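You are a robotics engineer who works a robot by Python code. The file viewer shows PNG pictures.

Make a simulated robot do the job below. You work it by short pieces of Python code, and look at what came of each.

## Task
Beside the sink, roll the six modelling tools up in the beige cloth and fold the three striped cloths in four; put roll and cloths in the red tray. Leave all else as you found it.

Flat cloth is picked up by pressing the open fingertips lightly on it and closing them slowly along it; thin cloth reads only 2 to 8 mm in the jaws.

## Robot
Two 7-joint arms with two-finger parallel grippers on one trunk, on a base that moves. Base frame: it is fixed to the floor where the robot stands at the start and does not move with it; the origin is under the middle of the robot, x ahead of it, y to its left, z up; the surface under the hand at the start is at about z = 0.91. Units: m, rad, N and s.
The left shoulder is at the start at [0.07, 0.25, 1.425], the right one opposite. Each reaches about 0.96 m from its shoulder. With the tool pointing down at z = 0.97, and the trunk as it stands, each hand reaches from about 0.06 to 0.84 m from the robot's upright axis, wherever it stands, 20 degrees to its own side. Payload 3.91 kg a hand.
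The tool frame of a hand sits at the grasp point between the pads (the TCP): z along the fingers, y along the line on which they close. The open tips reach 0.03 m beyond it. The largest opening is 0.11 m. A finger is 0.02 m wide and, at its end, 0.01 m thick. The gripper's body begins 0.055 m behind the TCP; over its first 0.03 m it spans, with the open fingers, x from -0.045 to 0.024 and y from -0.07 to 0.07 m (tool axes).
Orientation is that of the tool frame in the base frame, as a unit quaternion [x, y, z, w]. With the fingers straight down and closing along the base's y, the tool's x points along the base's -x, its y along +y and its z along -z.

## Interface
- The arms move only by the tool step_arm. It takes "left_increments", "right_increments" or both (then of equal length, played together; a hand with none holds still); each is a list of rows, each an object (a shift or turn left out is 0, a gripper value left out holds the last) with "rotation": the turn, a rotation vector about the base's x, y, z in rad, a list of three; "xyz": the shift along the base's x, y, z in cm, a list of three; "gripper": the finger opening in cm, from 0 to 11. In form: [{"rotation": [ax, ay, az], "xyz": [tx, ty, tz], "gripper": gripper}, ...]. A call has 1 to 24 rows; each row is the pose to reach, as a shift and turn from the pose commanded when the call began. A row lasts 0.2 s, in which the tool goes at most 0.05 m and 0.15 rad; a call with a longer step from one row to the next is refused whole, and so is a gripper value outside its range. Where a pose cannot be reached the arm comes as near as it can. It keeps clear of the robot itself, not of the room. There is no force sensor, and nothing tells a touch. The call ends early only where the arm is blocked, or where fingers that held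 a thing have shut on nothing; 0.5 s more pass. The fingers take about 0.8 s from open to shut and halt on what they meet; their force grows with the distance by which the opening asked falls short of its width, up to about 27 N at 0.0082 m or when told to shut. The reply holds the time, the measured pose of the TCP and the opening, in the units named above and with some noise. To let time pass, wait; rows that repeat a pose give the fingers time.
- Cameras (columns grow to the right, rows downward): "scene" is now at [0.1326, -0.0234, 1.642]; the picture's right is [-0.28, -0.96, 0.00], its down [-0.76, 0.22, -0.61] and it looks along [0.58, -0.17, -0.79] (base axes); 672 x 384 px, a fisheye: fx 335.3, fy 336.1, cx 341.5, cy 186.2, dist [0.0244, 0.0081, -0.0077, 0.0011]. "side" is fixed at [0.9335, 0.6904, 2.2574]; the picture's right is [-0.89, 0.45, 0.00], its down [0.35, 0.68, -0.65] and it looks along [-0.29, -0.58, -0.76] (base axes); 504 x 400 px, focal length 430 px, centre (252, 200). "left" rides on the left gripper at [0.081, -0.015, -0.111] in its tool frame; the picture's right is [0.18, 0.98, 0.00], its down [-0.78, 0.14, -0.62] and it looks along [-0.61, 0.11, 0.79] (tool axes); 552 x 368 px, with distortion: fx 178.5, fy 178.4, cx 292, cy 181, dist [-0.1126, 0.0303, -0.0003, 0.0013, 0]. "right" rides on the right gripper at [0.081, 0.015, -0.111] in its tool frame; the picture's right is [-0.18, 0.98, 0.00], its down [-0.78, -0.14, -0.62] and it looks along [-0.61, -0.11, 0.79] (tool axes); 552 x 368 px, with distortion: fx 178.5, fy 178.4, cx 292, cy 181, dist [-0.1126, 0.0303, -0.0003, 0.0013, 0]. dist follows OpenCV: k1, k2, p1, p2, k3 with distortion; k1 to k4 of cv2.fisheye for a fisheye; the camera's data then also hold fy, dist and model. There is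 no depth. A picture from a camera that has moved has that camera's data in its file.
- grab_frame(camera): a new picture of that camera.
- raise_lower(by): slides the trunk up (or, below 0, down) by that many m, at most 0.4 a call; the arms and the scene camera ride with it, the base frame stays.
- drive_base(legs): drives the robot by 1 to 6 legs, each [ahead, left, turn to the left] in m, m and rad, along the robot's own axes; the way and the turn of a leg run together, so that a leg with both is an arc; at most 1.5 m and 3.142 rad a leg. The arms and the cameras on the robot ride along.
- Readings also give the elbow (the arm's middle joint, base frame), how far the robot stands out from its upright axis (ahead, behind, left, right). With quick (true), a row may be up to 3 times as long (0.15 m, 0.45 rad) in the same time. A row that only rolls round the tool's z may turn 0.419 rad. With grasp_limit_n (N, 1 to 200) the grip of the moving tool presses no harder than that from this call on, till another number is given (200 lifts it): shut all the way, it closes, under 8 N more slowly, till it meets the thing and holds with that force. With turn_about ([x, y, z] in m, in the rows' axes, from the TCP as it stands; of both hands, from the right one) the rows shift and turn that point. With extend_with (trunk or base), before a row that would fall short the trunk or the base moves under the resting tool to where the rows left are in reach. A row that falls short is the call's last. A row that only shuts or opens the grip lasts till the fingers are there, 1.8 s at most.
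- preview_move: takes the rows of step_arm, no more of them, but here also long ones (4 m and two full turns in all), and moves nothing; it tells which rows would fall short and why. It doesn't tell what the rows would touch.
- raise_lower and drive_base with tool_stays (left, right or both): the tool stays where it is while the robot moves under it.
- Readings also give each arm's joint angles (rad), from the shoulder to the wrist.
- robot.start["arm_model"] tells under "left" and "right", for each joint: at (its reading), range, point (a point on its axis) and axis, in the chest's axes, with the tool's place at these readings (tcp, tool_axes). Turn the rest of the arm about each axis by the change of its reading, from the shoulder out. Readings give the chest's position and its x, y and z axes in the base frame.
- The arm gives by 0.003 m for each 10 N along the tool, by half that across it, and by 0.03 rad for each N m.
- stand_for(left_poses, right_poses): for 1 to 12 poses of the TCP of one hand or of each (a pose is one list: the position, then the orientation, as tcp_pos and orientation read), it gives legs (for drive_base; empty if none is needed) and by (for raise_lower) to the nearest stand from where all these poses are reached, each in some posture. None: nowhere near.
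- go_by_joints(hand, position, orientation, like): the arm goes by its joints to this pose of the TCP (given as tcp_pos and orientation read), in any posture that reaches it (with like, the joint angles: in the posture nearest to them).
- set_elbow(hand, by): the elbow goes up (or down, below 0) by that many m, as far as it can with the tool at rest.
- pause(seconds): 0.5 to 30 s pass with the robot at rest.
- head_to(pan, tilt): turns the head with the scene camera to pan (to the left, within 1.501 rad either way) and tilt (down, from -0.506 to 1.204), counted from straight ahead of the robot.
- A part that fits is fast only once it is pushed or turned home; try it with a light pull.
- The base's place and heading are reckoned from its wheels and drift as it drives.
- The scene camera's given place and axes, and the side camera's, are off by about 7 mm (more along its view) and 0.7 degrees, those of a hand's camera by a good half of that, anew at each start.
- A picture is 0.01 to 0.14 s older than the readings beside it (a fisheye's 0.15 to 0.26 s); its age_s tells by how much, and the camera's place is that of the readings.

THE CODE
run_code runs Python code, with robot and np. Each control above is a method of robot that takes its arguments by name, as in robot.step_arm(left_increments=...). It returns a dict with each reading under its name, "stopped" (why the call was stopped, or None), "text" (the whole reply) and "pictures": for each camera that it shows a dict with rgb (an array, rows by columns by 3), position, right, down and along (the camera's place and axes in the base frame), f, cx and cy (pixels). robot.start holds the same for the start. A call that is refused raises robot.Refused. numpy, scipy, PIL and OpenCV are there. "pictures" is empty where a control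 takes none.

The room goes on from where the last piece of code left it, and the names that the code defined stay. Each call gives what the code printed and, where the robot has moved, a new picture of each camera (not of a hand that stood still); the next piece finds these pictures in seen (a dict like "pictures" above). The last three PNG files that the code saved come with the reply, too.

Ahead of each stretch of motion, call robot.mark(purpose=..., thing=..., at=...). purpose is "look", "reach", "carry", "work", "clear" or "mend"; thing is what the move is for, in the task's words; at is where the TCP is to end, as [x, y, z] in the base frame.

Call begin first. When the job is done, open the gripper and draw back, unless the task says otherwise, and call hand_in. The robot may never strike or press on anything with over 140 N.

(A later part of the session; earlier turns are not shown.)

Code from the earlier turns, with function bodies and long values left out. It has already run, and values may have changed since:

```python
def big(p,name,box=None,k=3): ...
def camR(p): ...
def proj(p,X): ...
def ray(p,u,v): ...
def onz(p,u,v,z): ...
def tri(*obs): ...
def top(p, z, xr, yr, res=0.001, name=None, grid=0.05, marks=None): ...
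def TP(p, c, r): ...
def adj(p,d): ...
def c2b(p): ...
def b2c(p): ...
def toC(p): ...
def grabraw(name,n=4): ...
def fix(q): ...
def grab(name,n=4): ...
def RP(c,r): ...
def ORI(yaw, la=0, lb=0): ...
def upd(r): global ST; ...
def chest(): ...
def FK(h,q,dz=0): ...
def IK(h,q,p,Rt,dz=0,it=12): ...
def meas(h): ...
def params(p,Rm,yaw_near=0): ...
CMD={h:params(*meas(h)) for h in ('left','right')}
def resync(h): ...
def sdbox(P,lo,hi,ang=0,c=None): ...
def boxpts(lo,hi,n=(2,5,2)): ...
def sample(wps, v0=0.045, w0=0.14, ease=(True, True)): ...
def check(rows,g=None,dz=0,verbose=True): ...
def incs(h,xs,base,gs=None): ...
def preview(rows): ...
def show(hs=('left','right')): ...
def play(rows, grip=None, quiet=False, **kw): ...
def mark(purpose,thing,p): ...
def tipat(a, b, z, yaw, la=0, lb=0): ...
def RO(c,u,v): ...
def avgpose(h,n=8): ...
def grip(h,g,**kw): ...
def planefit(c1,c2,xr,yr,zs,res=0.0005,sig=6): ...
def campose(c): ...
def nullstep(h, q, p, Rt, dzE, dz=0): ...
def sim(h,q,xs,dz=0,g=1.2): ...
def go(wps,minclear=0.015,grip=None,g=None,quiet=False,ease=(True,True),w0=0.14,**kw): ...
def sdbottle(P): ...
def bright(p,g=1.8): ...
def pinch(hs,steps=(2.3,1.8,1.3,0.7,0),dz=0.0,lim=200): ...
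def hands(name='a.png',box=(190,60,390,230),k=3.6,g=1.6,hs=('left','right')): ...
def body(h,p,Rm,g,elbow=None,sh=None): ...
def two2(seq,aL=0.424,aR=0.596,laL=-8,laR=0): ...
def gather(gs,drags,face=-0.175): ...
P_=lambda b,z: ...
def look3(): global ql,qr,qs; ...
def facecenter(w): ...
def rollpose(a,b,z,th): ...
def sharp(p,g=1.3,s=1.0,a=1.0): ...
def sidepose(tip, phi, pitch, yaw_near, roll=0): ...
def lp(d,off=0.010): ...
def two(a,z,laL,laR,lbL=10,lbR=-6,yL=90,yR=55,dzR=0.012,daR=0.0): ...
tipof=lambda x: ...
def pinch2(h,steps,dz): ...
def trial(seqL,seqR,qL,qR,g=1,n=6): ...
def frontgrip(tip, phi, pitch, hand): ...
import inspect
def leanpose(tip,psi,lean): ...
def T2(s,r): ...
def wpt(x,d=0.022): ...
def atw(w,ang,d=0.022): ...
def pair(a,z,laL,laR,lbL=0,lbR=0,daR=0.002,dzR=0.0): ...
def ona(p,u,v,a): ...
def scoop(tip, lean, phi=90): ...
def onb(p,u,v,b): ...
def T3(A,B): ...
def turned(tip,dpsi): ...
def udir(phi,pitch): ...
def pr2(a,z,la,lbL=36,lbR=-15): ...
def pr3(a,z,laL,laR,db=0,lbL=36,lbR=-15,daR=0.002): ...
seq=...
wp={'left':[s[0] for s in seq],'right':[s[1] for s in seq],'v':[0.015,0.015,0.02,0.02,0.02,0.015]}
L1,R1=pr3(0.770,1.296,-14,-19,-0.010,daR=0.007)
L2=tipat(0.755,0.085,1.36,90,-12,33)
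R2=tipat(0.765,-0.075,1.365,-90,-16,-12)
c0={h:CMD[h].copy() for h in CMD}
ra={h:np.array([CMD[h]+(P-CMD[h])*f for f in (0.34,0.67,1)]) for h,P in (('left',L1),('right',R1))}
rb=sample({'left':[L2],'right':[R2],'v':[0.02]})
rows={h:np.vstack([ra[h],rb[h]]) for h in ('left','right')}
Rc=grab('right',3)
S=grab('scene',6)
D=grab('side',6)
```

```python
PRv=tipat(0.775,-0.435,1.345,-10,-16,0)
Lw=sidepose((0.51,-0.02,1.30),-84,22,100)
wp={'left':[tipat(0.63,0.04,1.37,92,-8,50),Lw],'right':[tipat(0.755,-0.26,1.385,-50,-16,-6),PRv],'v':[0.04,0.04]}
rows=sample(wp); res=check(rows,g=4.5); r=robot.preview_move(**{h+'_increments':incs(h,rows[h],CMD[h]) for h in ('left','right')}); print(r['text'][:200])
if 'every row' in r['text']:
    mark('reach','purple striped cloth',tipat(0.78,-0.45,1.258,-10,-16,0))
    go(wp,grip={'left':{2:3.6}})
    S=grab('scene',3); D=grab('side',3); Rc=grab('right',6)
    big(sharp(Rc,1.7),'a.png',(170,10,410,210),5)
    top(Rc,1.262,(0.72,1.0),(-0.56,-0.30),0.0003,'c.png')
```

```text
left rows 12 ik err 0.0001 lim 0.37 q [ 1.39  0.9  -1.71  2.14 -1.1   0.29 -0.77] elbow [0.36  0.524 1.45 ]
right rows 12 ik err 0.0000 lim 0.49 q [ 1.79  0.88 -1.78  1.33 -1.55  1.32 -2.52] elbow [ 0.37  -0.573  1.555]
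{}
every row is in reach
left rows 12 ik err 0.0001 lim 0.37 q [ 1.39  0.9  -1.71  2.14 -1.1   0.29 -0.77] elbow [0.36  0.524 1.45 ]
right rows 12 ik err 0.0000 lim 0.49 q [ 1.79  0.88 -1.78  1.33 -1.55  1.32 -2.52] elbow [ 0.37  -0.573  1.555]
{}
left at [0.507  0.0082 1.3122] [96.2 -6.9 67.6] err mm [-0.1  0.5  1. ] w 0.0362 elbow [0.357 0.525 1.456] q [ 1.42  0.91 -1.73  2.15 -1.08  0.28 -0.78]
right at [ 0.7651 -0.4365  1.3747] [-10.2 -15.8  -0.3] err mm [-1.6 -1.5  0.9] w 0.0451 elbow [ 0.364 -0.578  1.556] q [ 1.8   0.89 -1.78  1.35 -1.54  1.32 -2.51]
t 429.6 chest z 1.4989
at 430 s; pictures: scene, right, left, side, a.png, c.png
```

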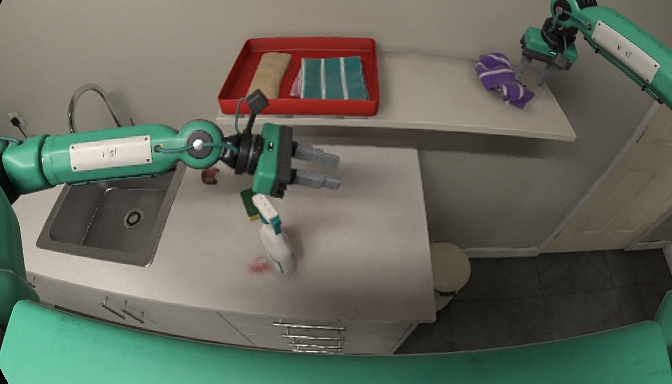

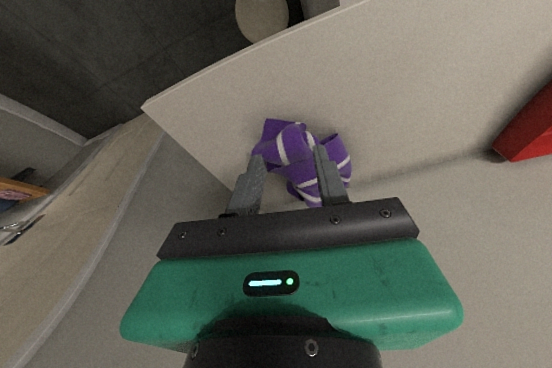

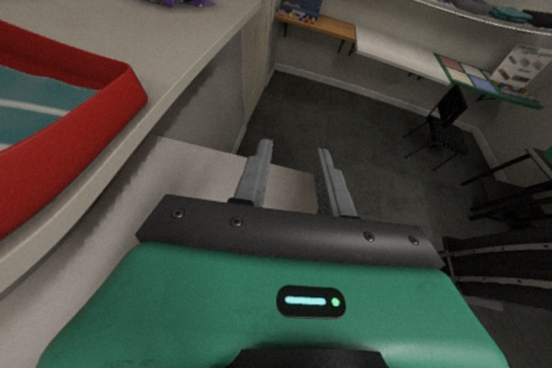

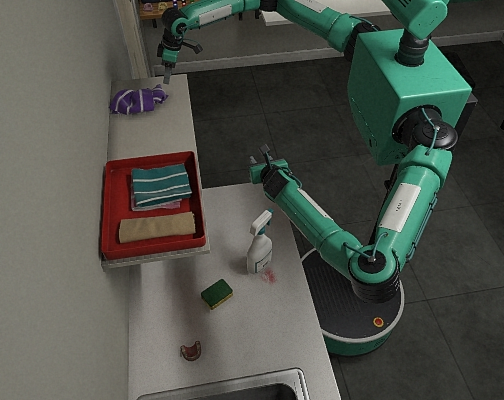

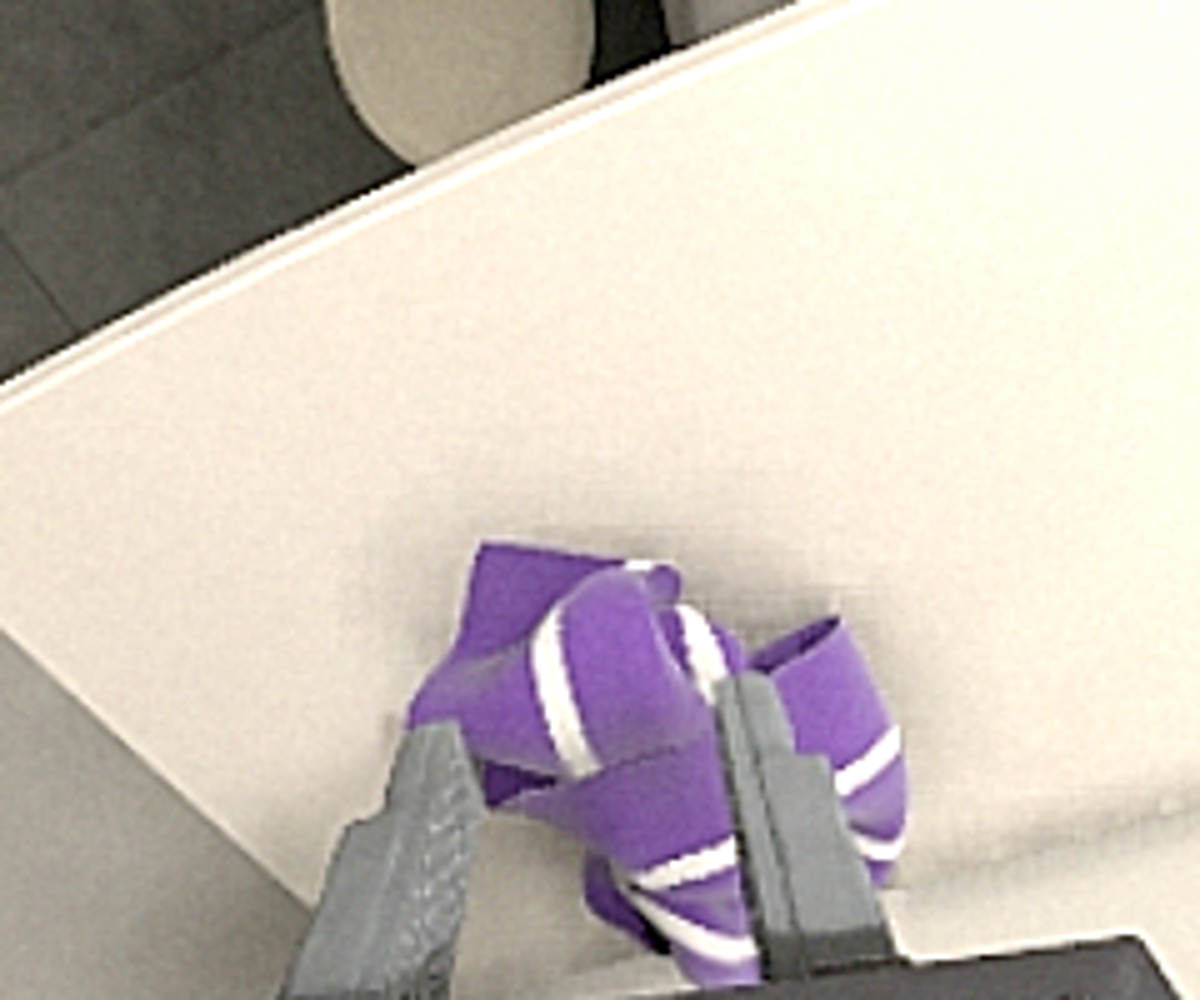

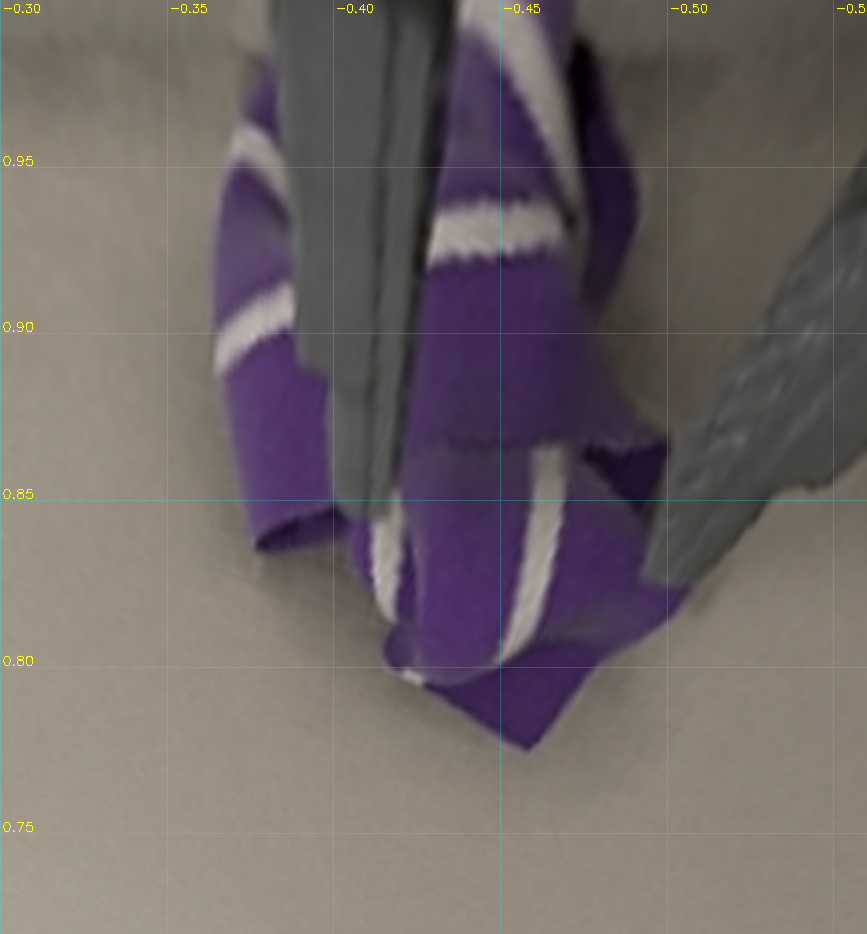

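```python
RcA=Rc
big(sharp(Rc,1.3),'a.png',(240,105,330,185),12)
big(sharp(D,1.4),'b.png',(135,72,180,118),20)
t=tipof(CMD['right']); Rr=ORI(*CMD['right'][3:])
for s in (-1,1): print(proj(S,t+s*Rr[:,1]*0.028),proj(D,t+s*Rr[:,1]*0.028))
big(sharp(S,1.4),'c.png',(485,55,565,120),12)
print(tri((S,523.3,109.3-2),(Rc,266.4+1.3,118.6+1.3)))
for z in (1.252,1.256,1.26): print(z,onz(Rc,266.4+1.3,118.6+1.3,z).round(4),onz(Rc,295+1.3,122.5+1.3,z).round(4),onz(Rc,261+1.3,140+1.3,z).round(4))
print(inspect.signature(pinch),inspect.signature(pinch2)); 
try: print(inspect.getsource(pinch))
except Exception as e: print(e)
```

```text
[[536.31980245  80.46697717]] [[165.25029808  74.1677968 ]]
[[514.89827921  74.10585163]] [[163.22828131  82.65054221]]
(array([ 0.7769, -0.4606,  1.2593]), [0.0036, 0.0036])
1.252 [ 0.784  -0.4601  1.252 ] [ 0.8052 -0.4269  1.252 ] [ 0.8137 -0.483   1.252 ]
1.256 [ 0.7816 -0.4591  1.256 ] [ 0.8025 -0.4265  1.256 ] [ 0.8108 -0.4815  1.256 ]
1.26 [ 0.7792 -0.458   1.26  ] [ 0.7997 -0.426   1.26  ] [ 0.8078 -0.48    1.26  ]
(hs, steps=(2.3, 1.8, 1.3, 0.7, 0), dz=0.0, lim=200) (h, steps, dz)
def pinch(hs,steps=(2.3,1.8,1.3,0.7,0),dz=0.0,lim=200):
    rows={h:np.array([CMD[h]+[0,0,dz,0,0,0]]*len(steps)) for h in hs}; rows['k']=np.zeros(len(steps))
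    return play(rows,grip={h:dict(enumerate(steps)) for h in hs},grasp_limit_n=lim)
at 430 s; pictures: a.png, b.png, c.png
```

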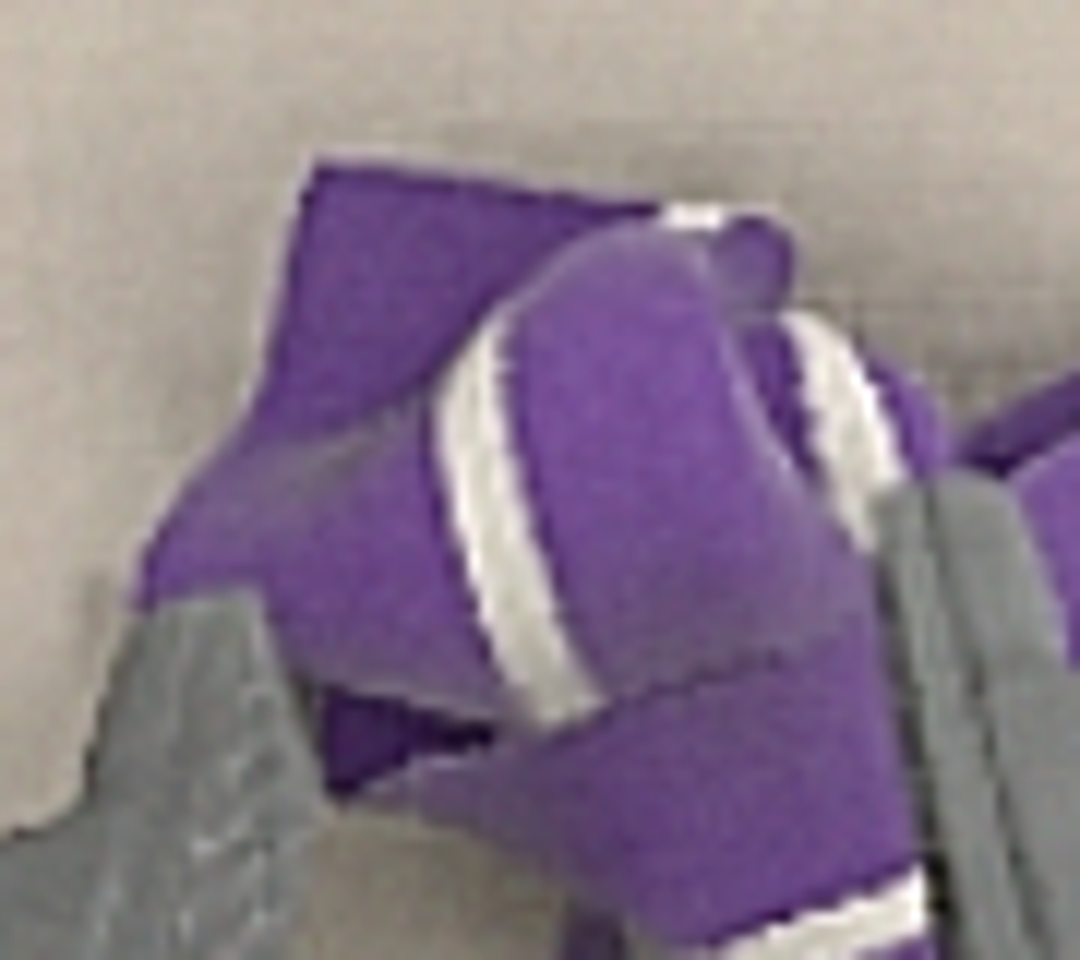

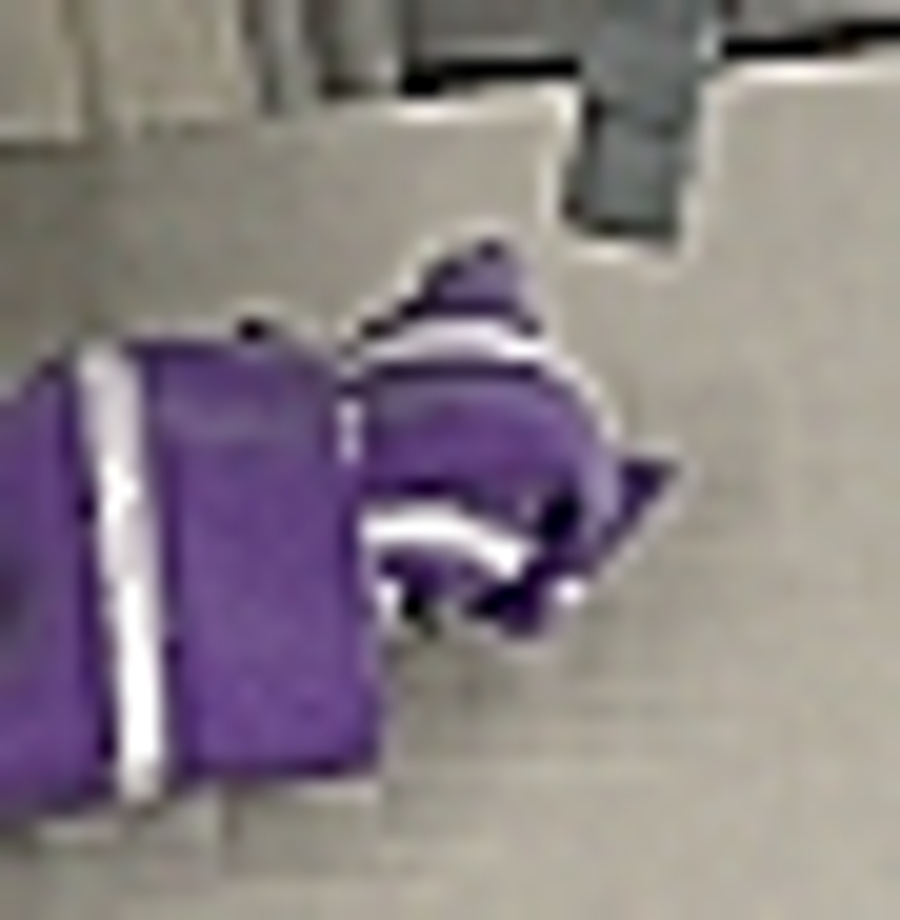

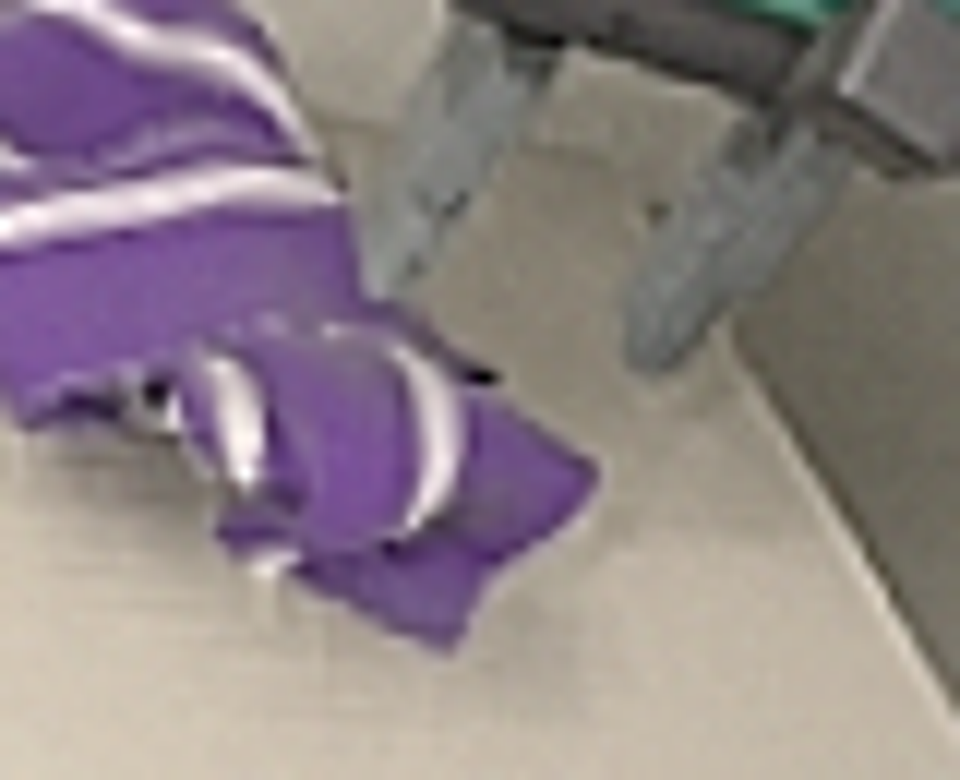

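```python
oS=np.array([2.5,4.0]); oD=np.array([2.8,0.5]); oR=np.array([-1.3,-1.3])
def T4(s=None,d=None,r=None):
    L=[]
    if s is not None: L.append((S,*(np.array(s)-oS)))
    if d is not None: L.append((D,*(np.array(d)-oD)))
    if r is not None: L.append((Rc,*(np.array(r)-oR)))
    return tri(*L)
print('corner',T4((522.7,109.2),(168.9,95.1),(266.4,118.4)),T4((522.7,109.2),None,(266.4,118.4)),T4(None,(168.9,95.1),(266.4,118.4)))
print('stripe end',T4((507.3,102.3),(163.6,101.8),(297.5,122.6)))
print('right point',T4((535,94.2),(159.6,84.2),(251,156)))
print('bulge stripe front',T4((519.3,99),(165,93),(281.5,131)))
print('left fold corner',T4((486.8,90.5),(154,110.7),(337.5,133.4)))
print('shelf corner',T4((575.5,137),None,(141,107)))
```

```text
corner (array([ 0.7803, -0.4573,  1.2589]), [0.0011, 0.0001, 0.0011]) (array([ 0.7805, -0.4574,  1.2588]), [0.0011, 0.0011]) (array([ 0.7803, -0.4584,  1.2579]), [0.0, 0.0])
stripe end (array([ 0.8027, -0.4219,  1.2578]), [0.0015, 0.001, 0.0014])
right point (array([ 0.8091, -0.4932,  1.2871]), [0.0022, 0.0009, 0.0022])
bulge stripe front (array([ 0.7919, -0.4429,  1.28  ]), [0.0007, 0.0003, 0.001])
left fold corner (array([ 0.8397, -0.3738,  1.2605]), [0.0013, 0.0024, 0.0013])
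shelf corner (array([ 0.7027, -0.5872,  1.2555]), [0.0017, 0.0017])
at 430 s; pictures: none, as the robot has not moved
```

```python
C0=np.array([0.780,-0.458]); ep=np.array([0.535,0.845]); ee=np.array([0.845,-0.535]); off=np.array([0.002,0.0015])
yawP=np.degrees(np.arctan2(ep[1],ep[0]))-180; print(yawP)
def atc(e_,ep_,z,**k):
    p=C0+off+e_*ee+ep_*ep; return tipat(p[0],p[1],z,yawP,0,0)
W=[tipat(0.772,-0.455,1.315,-75,-6,0),atc(-0.004,-0.004,1.268)]
wp={'right':W,'v':[0.03,0.02]}
rows=sample(wp,w0=0.145); res=check(rows,g=2.6); r=robot.preview_move(right_increments=incs('right',rows['right'],CMD['right'])); print(r['text'][:200])
if 'every row' in r['text']:
    go(wp,w0=0.145,minclear=0.003,g=2.6,grip={'right':{2:2.5}})
    S=grab('scene',3); D=grab('side',3); Rc=grab('right',6)
    big(sharp(Rc,1.4),'a.png',(210,50,390,210),6)
    top(Rc,1.258,(0.74,0.86),(-0.52,-0.39),0.00015,'c.png',grid=0.01)
```

```text
-122.33937707974127
right rows 15 ik err 0.0001 lim 0.55 q [ 1.69  0.73 -1.86  0.99 -1.38  1.44 -0.76] elbow [ 0.415 -0.529  1.531]
{('right', 'shelf'): (0.015, 'tip', 14)}
every row is in reach
right rows 15 ik err 0.0001 lim 0.55 q [ 1.69  0.73 -1.86  0.99 -1.38  1.44 -0.76] elbow [ 0.415 -0.529  1.531]
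{('right', 'shelf'): (0.015, 'tip', 14)}
right at [ 0.7745 -0.459   1.2992] [-1.224e+02  2.000e-01  1.000e-01] err mm [-2.  -1.2  1.2] w 0.025 elbow [ 0.409 -0.536  1.534] q [ 1.7   0.75 -1.85  1.03 -1.39  1.45 -0.74]
t 433.1 chest z 1.5004
at 433 s; pictures: scene, right, side, a.png, c.png
```

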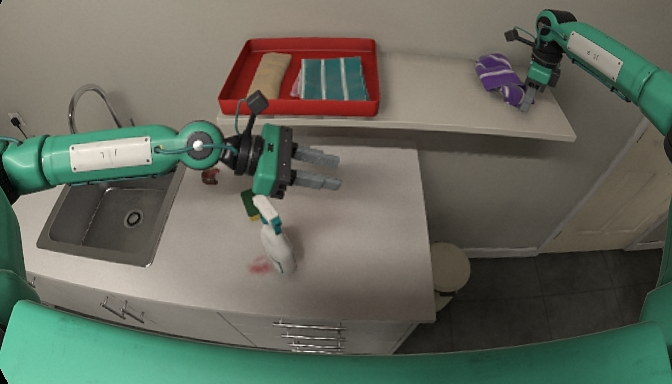

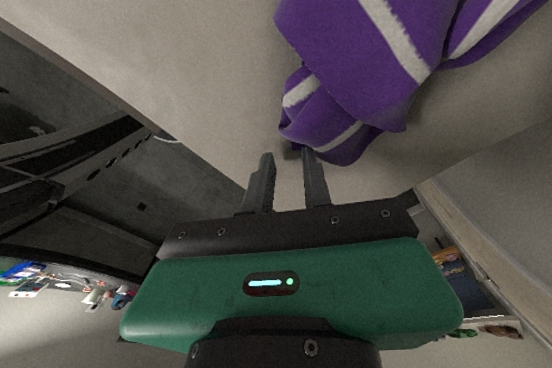

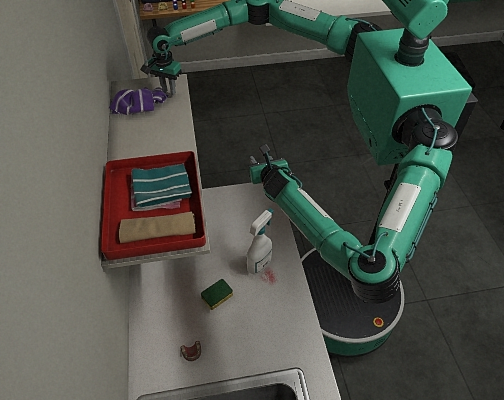

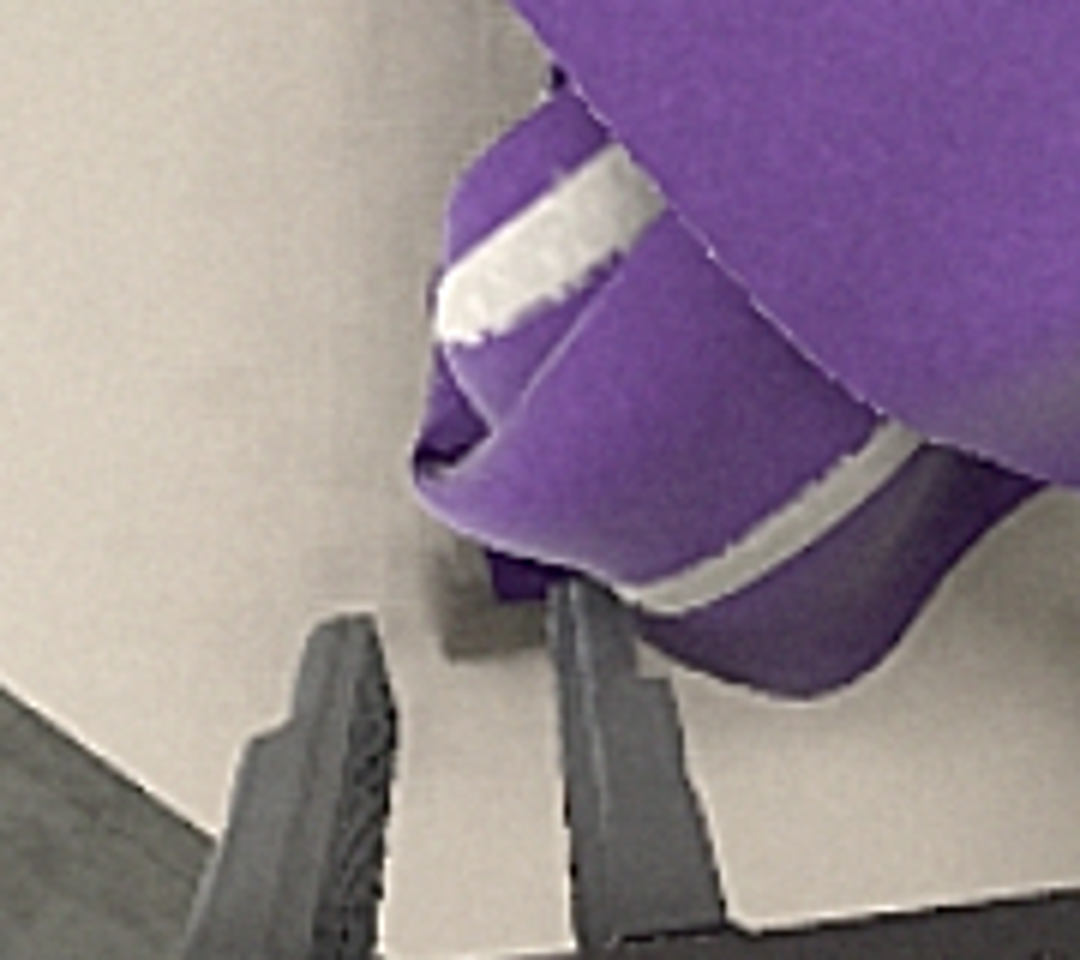

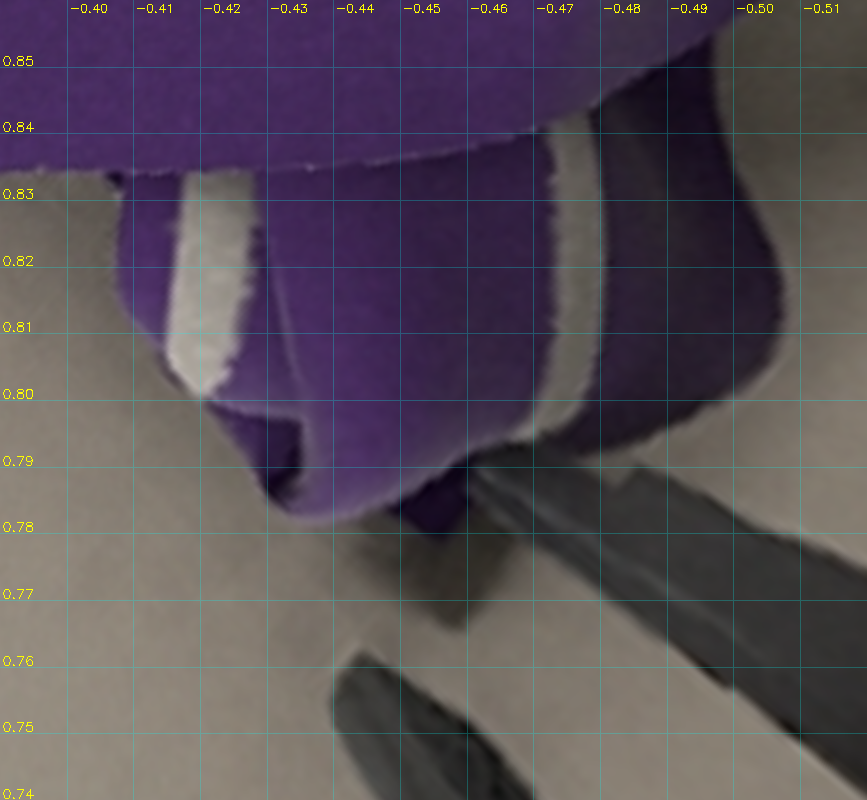

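```python
C0=np.array([0.7795,-0.4565])
W=[atc(-0.001,0.0,1.2605),atc(0.008,0.007,1.2595),atc(0.0145,0.0115,1.2585),atc(0.0145,0.0115,1.2505)]
rows={'right':np.array(W),'k':np.arange(4)}
play(rows)
S=grab('scene',3); Rc=grab('right',4)
big(sharp(Rc,1.6),'a.png',(210,50,390,210),6)
big(sharp(S,1.4),'c.png',(485,55,565,120),12)
```

```text
right at [ 0.7976 -0.4528  1.288 ] [-122.4   -0.3    0.2] err mm [-2.3  0.2  7.5] w 0.025 elbow [ 0.429 -0.511  1.523] q [ 1.66  0.67 -1.84  0.9  -1.39  1.44 -0.79]
t 434.4 chest z 1.5005
at 434 s; pictures: scene, right, side, a.png, c.png
```

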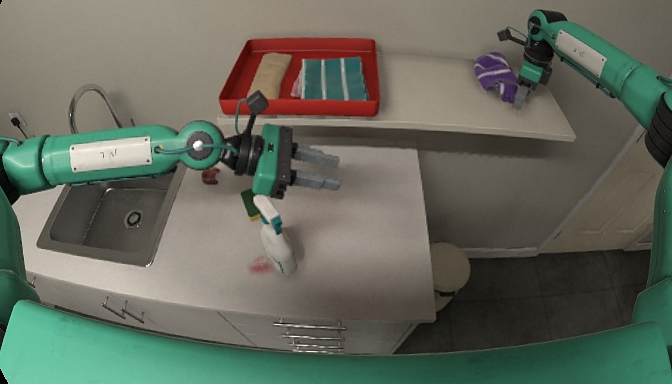

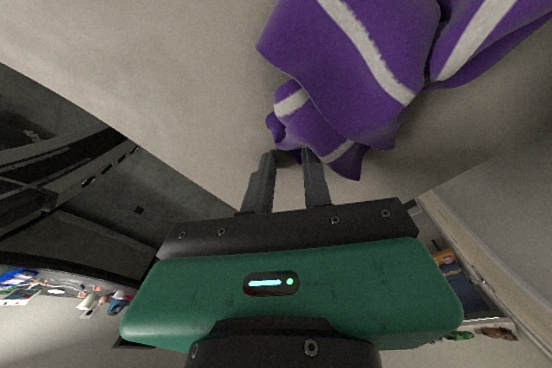

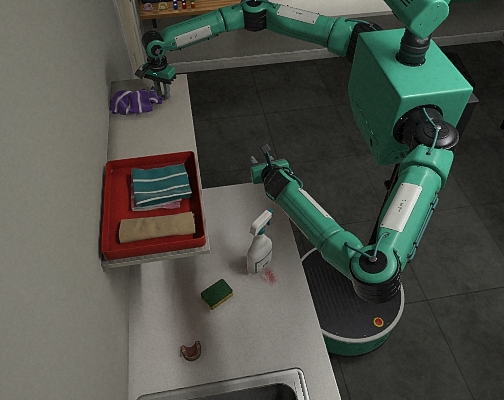

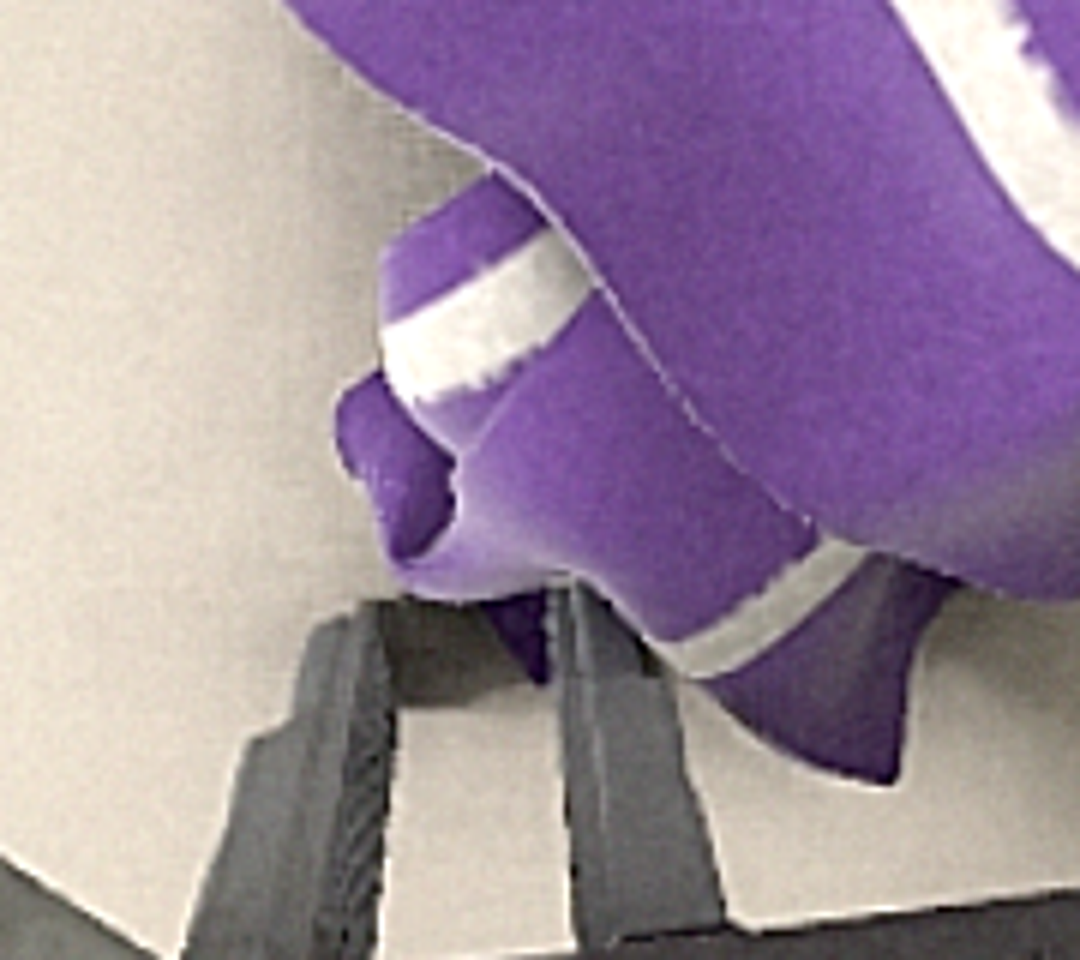

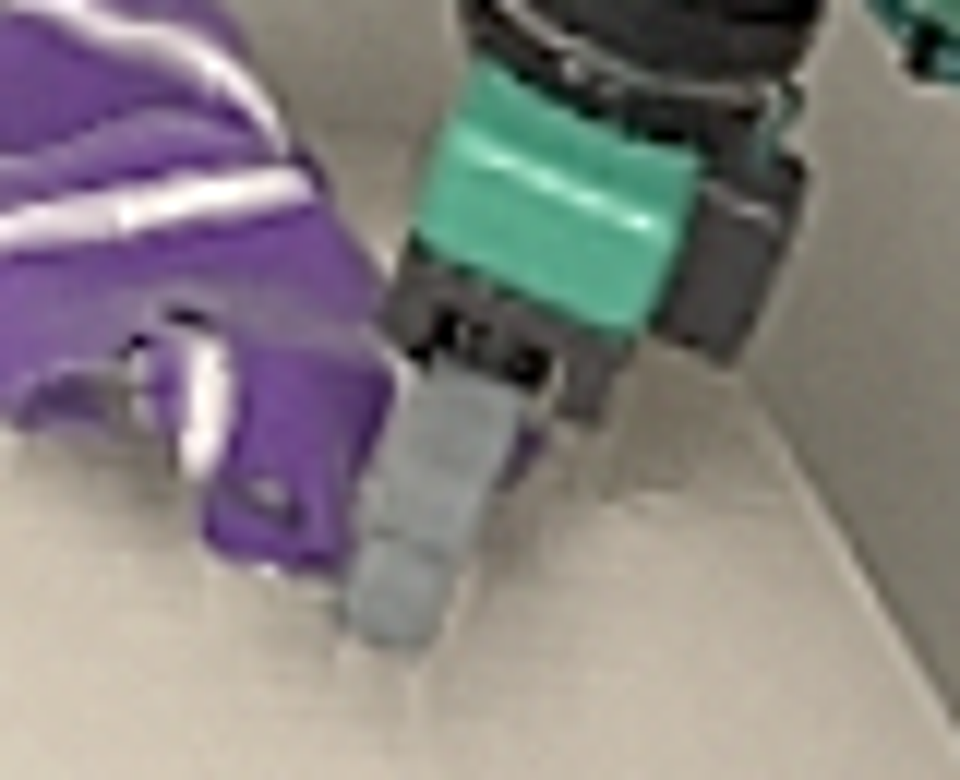

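```python
p0=tipof(CMD['right'])
W=[tipat(p0[0]-0.004,p0[1],1.2535,yawP),tipat(p0[0]-0.052,p0[1]-0.006,1.2535,yawP)]
mark('mend','purple striped cloth',W[-1])
go({'right':W,'v':[0.01,0.012]},minclear=-0.01)
S=grab('scene',3); Rc=grab('right',4); D=grab('side',3)
big(sharp(Rc,1.6),'a.png',(210,50,390,210),6)
big(sharp(S,1.4),'c.png',(485,55,565,130),12)
big(sharp(D,1.4),'b.png',(130,72,190,122),17)
```

```text
right rows 6 ik err 0.0002 lim 0.57 q [ 1.68  0.8  -1.86  1.13 -1.41  1.42 -0.7 ] elbow [ 0.393 -0.552  1.528]
{('right', 'shelf'): (0.0, 'tip', 0)}
right at [ 0.7466 -0.4592  1.2874] [-1.222e+02 -2.000e-01  1.000e-01] err mm [-1.3 -0.2  3.9] w 0.0252 elbow [ 0.388 -0.559  1.534] q [ 1.71  0.83 -1.88  1.18 -1.41  1.41 -0.68]
t 436.0 chest z 1.4988
at 436 s; pictures: scene, right, side, a.png, c.png, b.png
```

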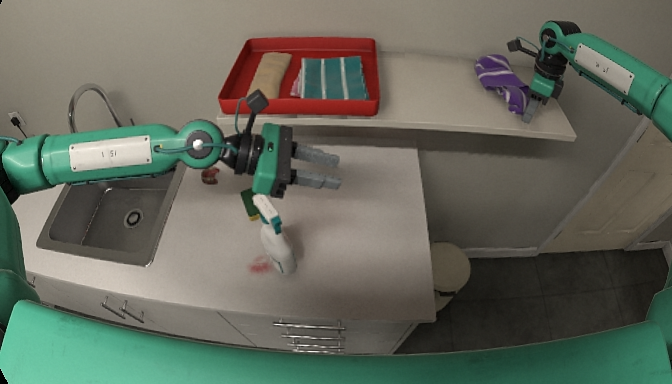

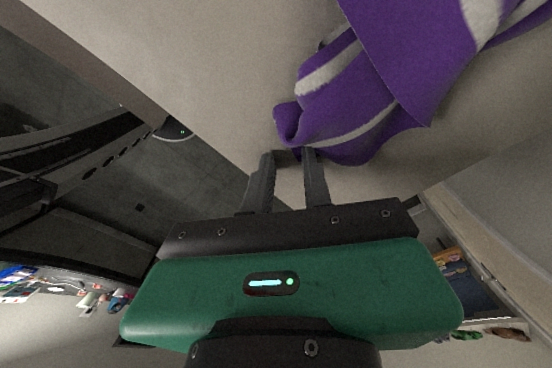

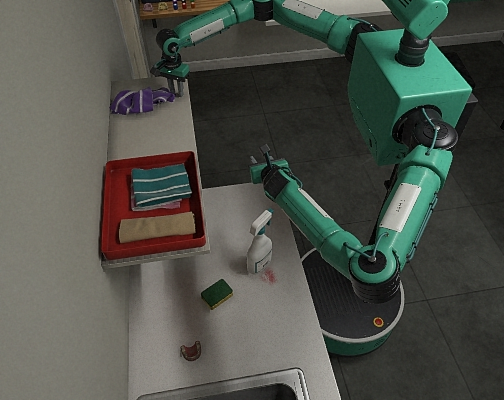

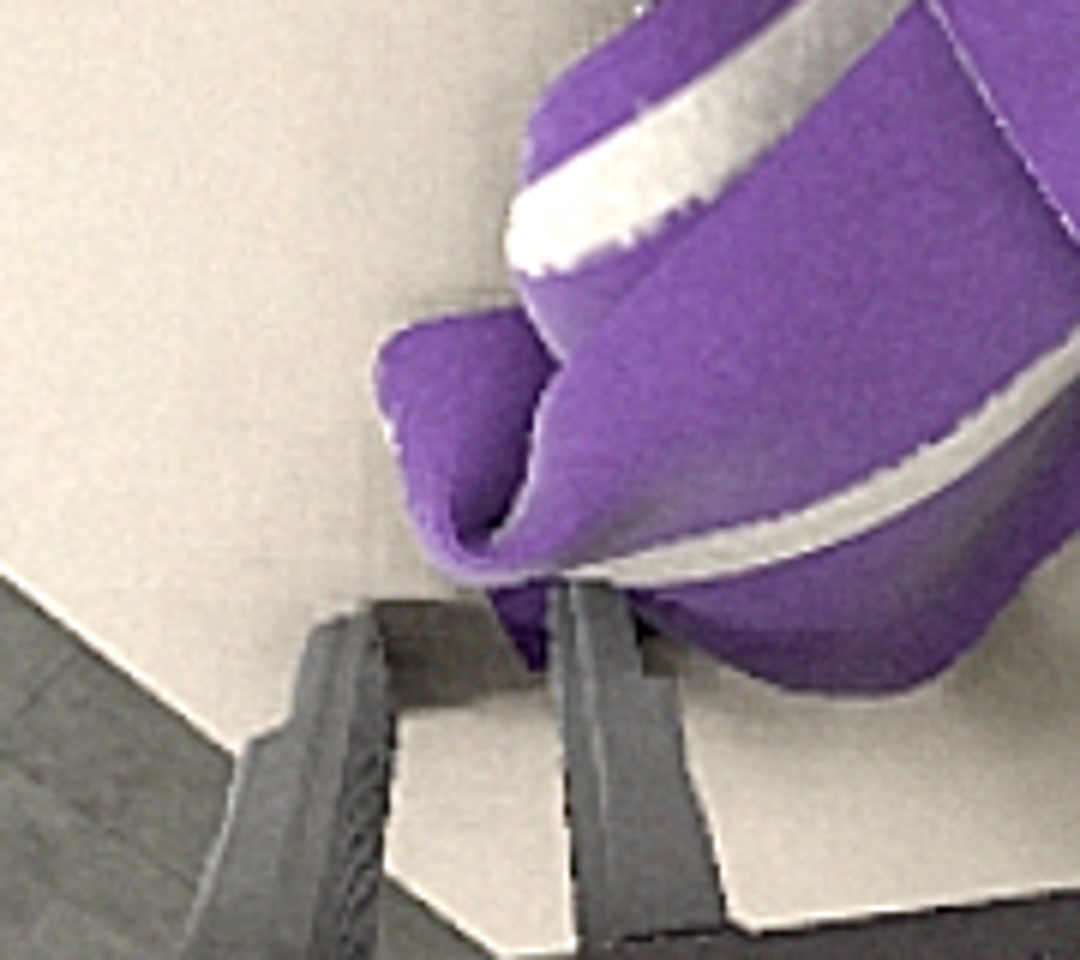

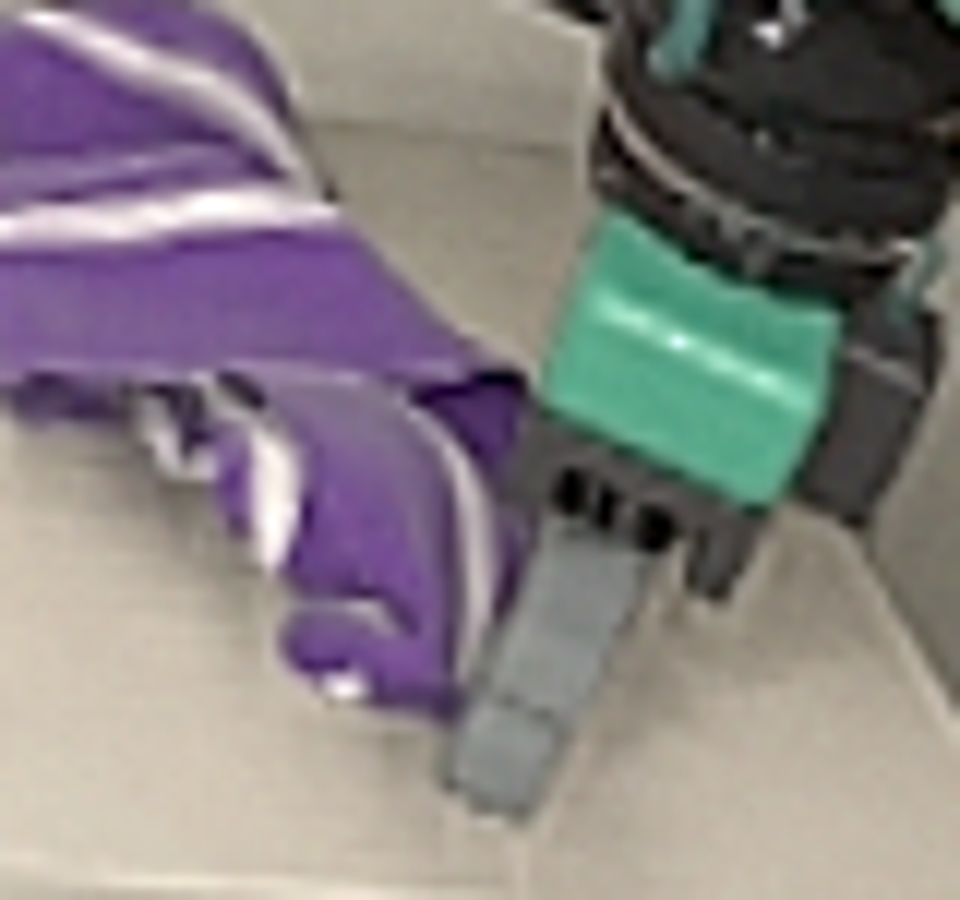

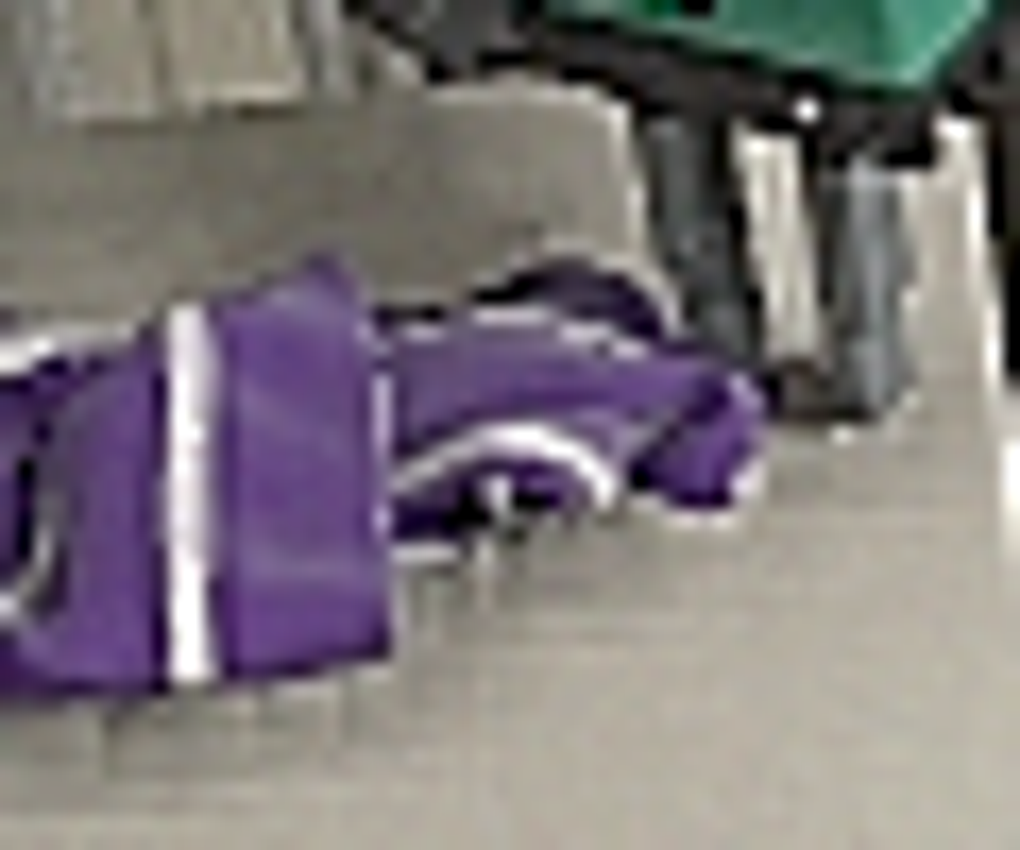

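```python
top(Rc,1.2555,(0.66,0.82),(-0.54,-0.36),0.0002,'c.png',grid=0.01)
def scoop2(tip,lean,phi):
    z=np.array([np.cos(np.radians(phi))*np.sin(np.radians(lean)),np.sin(np.radians(phi))*np.sin(np.radians(lean)),-np.cos(np.radians(lean))])
    x=np.array([-np.sin(np.radians(phi)),np.cos(np.radians(phi)),0]); R=np.c_[x,np.cross(z,x),z]
    return params(np.array(tip)-0.03*z,R,-100)
for phi,lean in [(-10,80),(0,80),(10,80),(0,65),(20,85)]:
    P=scoop2((0.655,-0.46,1.26),lean,phi)
    W=[tipat(0.68,-0.46,1.255,yawP),tipat(0.66,-0.46,1.272,yawP+8,-15),P,scoop2((0.697,-0.46,1.258),lean,phi)]
    rows=sample({'right':W}); print(phi,lean,P.round(2)); check(rows); r=robot.preview_move(right_increments=incs('right',rows['right'],CMD['right'])); print(r['text'][:200])
```

```text
-10 80 [   0.63   -0.45    1.27 -100.    -78.78   13.89]
right rows 15 ik err 0.0046 lim 0.00 q [ 0.17  0.02  0.39  1.99 -2.86  0.79 -1.85] elbow [ 0.191 -0.295  1.109]
{('right', 'shelf'): (-0.002, 'tip', 14)}
right hand would fall short: row 12, 13, 14, 15 (row 12: joint 5 at its end (1 is at the shoulder); short by 0.007 m and 0.175 rad; another posture of the arm reaches the last pose; with extend_with t
0 80 [  0.63  -0.46   1.27 -90.   -80.    -0.  ]
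right rows 15 ik err 0.0001 lim 0.00 q [ 0.03  0.67  0.03  1.95 -2.86  0.56 -1.15] elbow [ 0.133 -0.529  1.188]
{('right', 'shelf'): (0.0, 'tip', 14)}
every row is in reach
10 80 [  0.63  -0.47   1.27 -80.   -78.78 -13.89]
right rows 15 ik err 0.0002 lim 0.00 q [ 0.04  1.02 -0.19  1.89 -2.86  0.3  -0.83] elbow [ 0.133 -0.618  1.288]
{('right', 'shelf'): (-0.002, 'tip', 14)}
every row is in reach
0 65 [  0.63  -0.46   1.27 -90.   -65.    -0.  ]
right rows 13 ik err 0.0002 lim 0.00 q [ 0.48  1.25 -0.7   1.97 -2.86  0.69 -0.47] elbow [ 0.183 -0.654  1.382]
{('right', 'shelf'): (0.001, 'tip', 0)}
every row is in reach
20 85 [  0.63  -0.47   1.26 -70.   -79.87 -29.07]
right rows 16 ik err 0.0001 lim 0.00 q [ 0.08  1.13 -0.31  1.78 -2.86 -0.02 -0.76] elbow [ 0.138 -0.638  1.325]
{('right', 'shelf'): (-0.004, 'tip', 15)}
every row is in reach
at 436 s; pictures: scene, side, c.png
```

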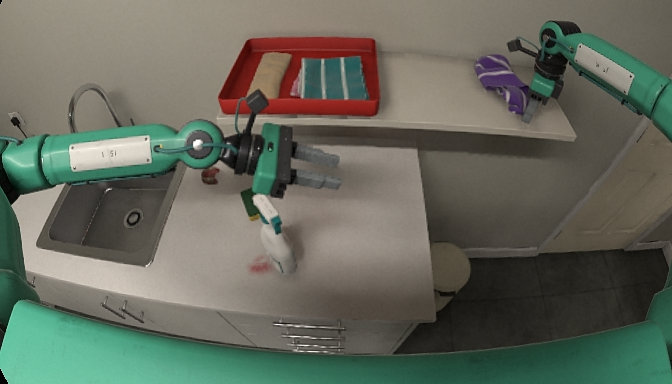

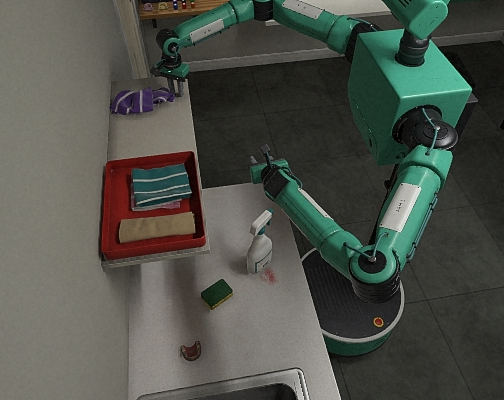

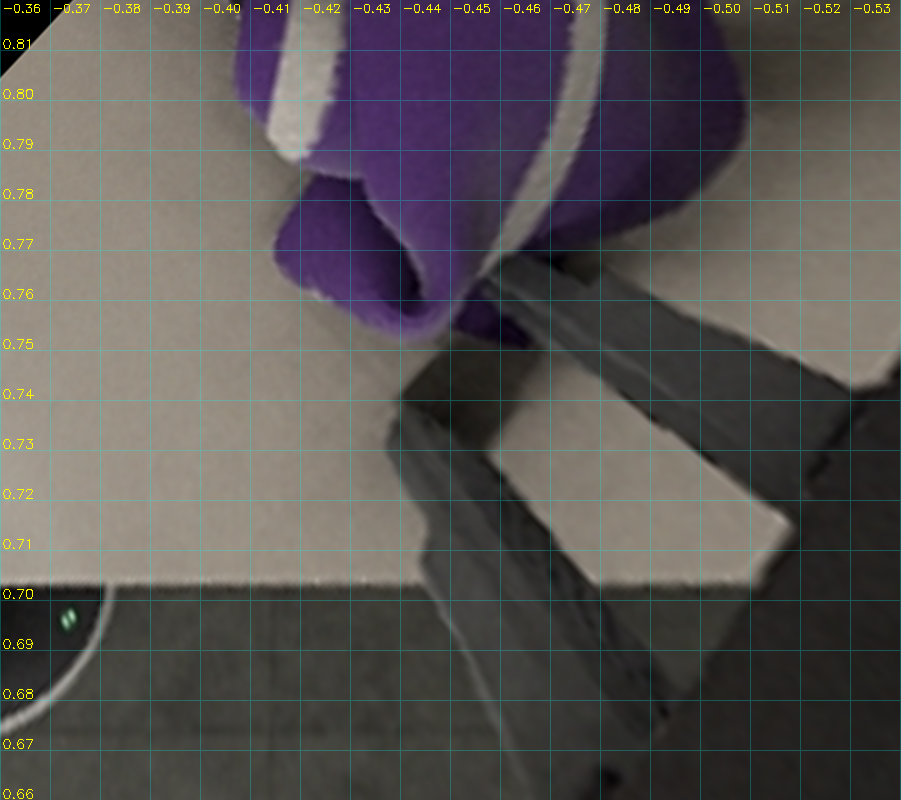

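```python
for phi,lean in [(10,50),(10,56),(20,56),(25,60)]:
    P=scoop2((0.668,-0.468,1.278),lean,phi)
    W=[tipat(0.679,-0.46,1.255,yawP),tipat(0.668,-0.463,1.272,yawP+8,-12),P,scoop2((0.703,-0.462,1.258),lean,phi)]
    rows=sample({'right':W}); print(phi,lean,P.round(2)); check(rows); r=robot.preview_move(right_increments=incs('right',rows['right'],CMD['right'])); print(r['text'][:200])
```

```text
10 50 [  0.65  -0.47   1.3  -80.   -49.24  -8.68]
right rows 12 ik err 0.0000 lim 0.56 q [ 1.65  1.32 -1.94  1.86 -2.22  0.53 -0.8 ] elbow [ 0.224 -0.661  1.502]
{('right', 'shelf'): (-0.002, 'tip', 11)}
every row is in reach
10 56 [  0.64  -0.47   1.29 -80.   -55.15  -9.72]
right rows 13 ik err 0.0001 lim 0.39 q [ 1.6   1.34 -1.93  1.88 -2.47  0.45 -0.59] elbow [ 0.215 -0.664  1.496]
{('right', 'shelf'): (-0.003, 'tip', 12)}
every row is in reach
20 56 [  0.64  -0.48   1.29 -70.   -52.62 -19.15]
right rows 13 ik err 0.0000 lim 0.60 q [ 1.62  1.35 -1.94  1.81 -1.98  0.3  -1.17] elbow [ 0.209 -0.665  1.497]
{('right', 'shelf'): (-0.005, 'tip', 12)}
every row is in reach
25 60 [  0.64  -0.48   1.29 -65.   -54.38 -25.36]
right rows 14 ik err 0.0001 lim 0.60 q [ 1.6   1.37 -1.95  1.77 -1.57  0.18 -1.65] elbow [ 0.205 -0.667  1.495]
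{('right', 'shelf'): (-0.006, 'tip', 13)}
every row is in reach
at 436 s; pictures: scene, side
```

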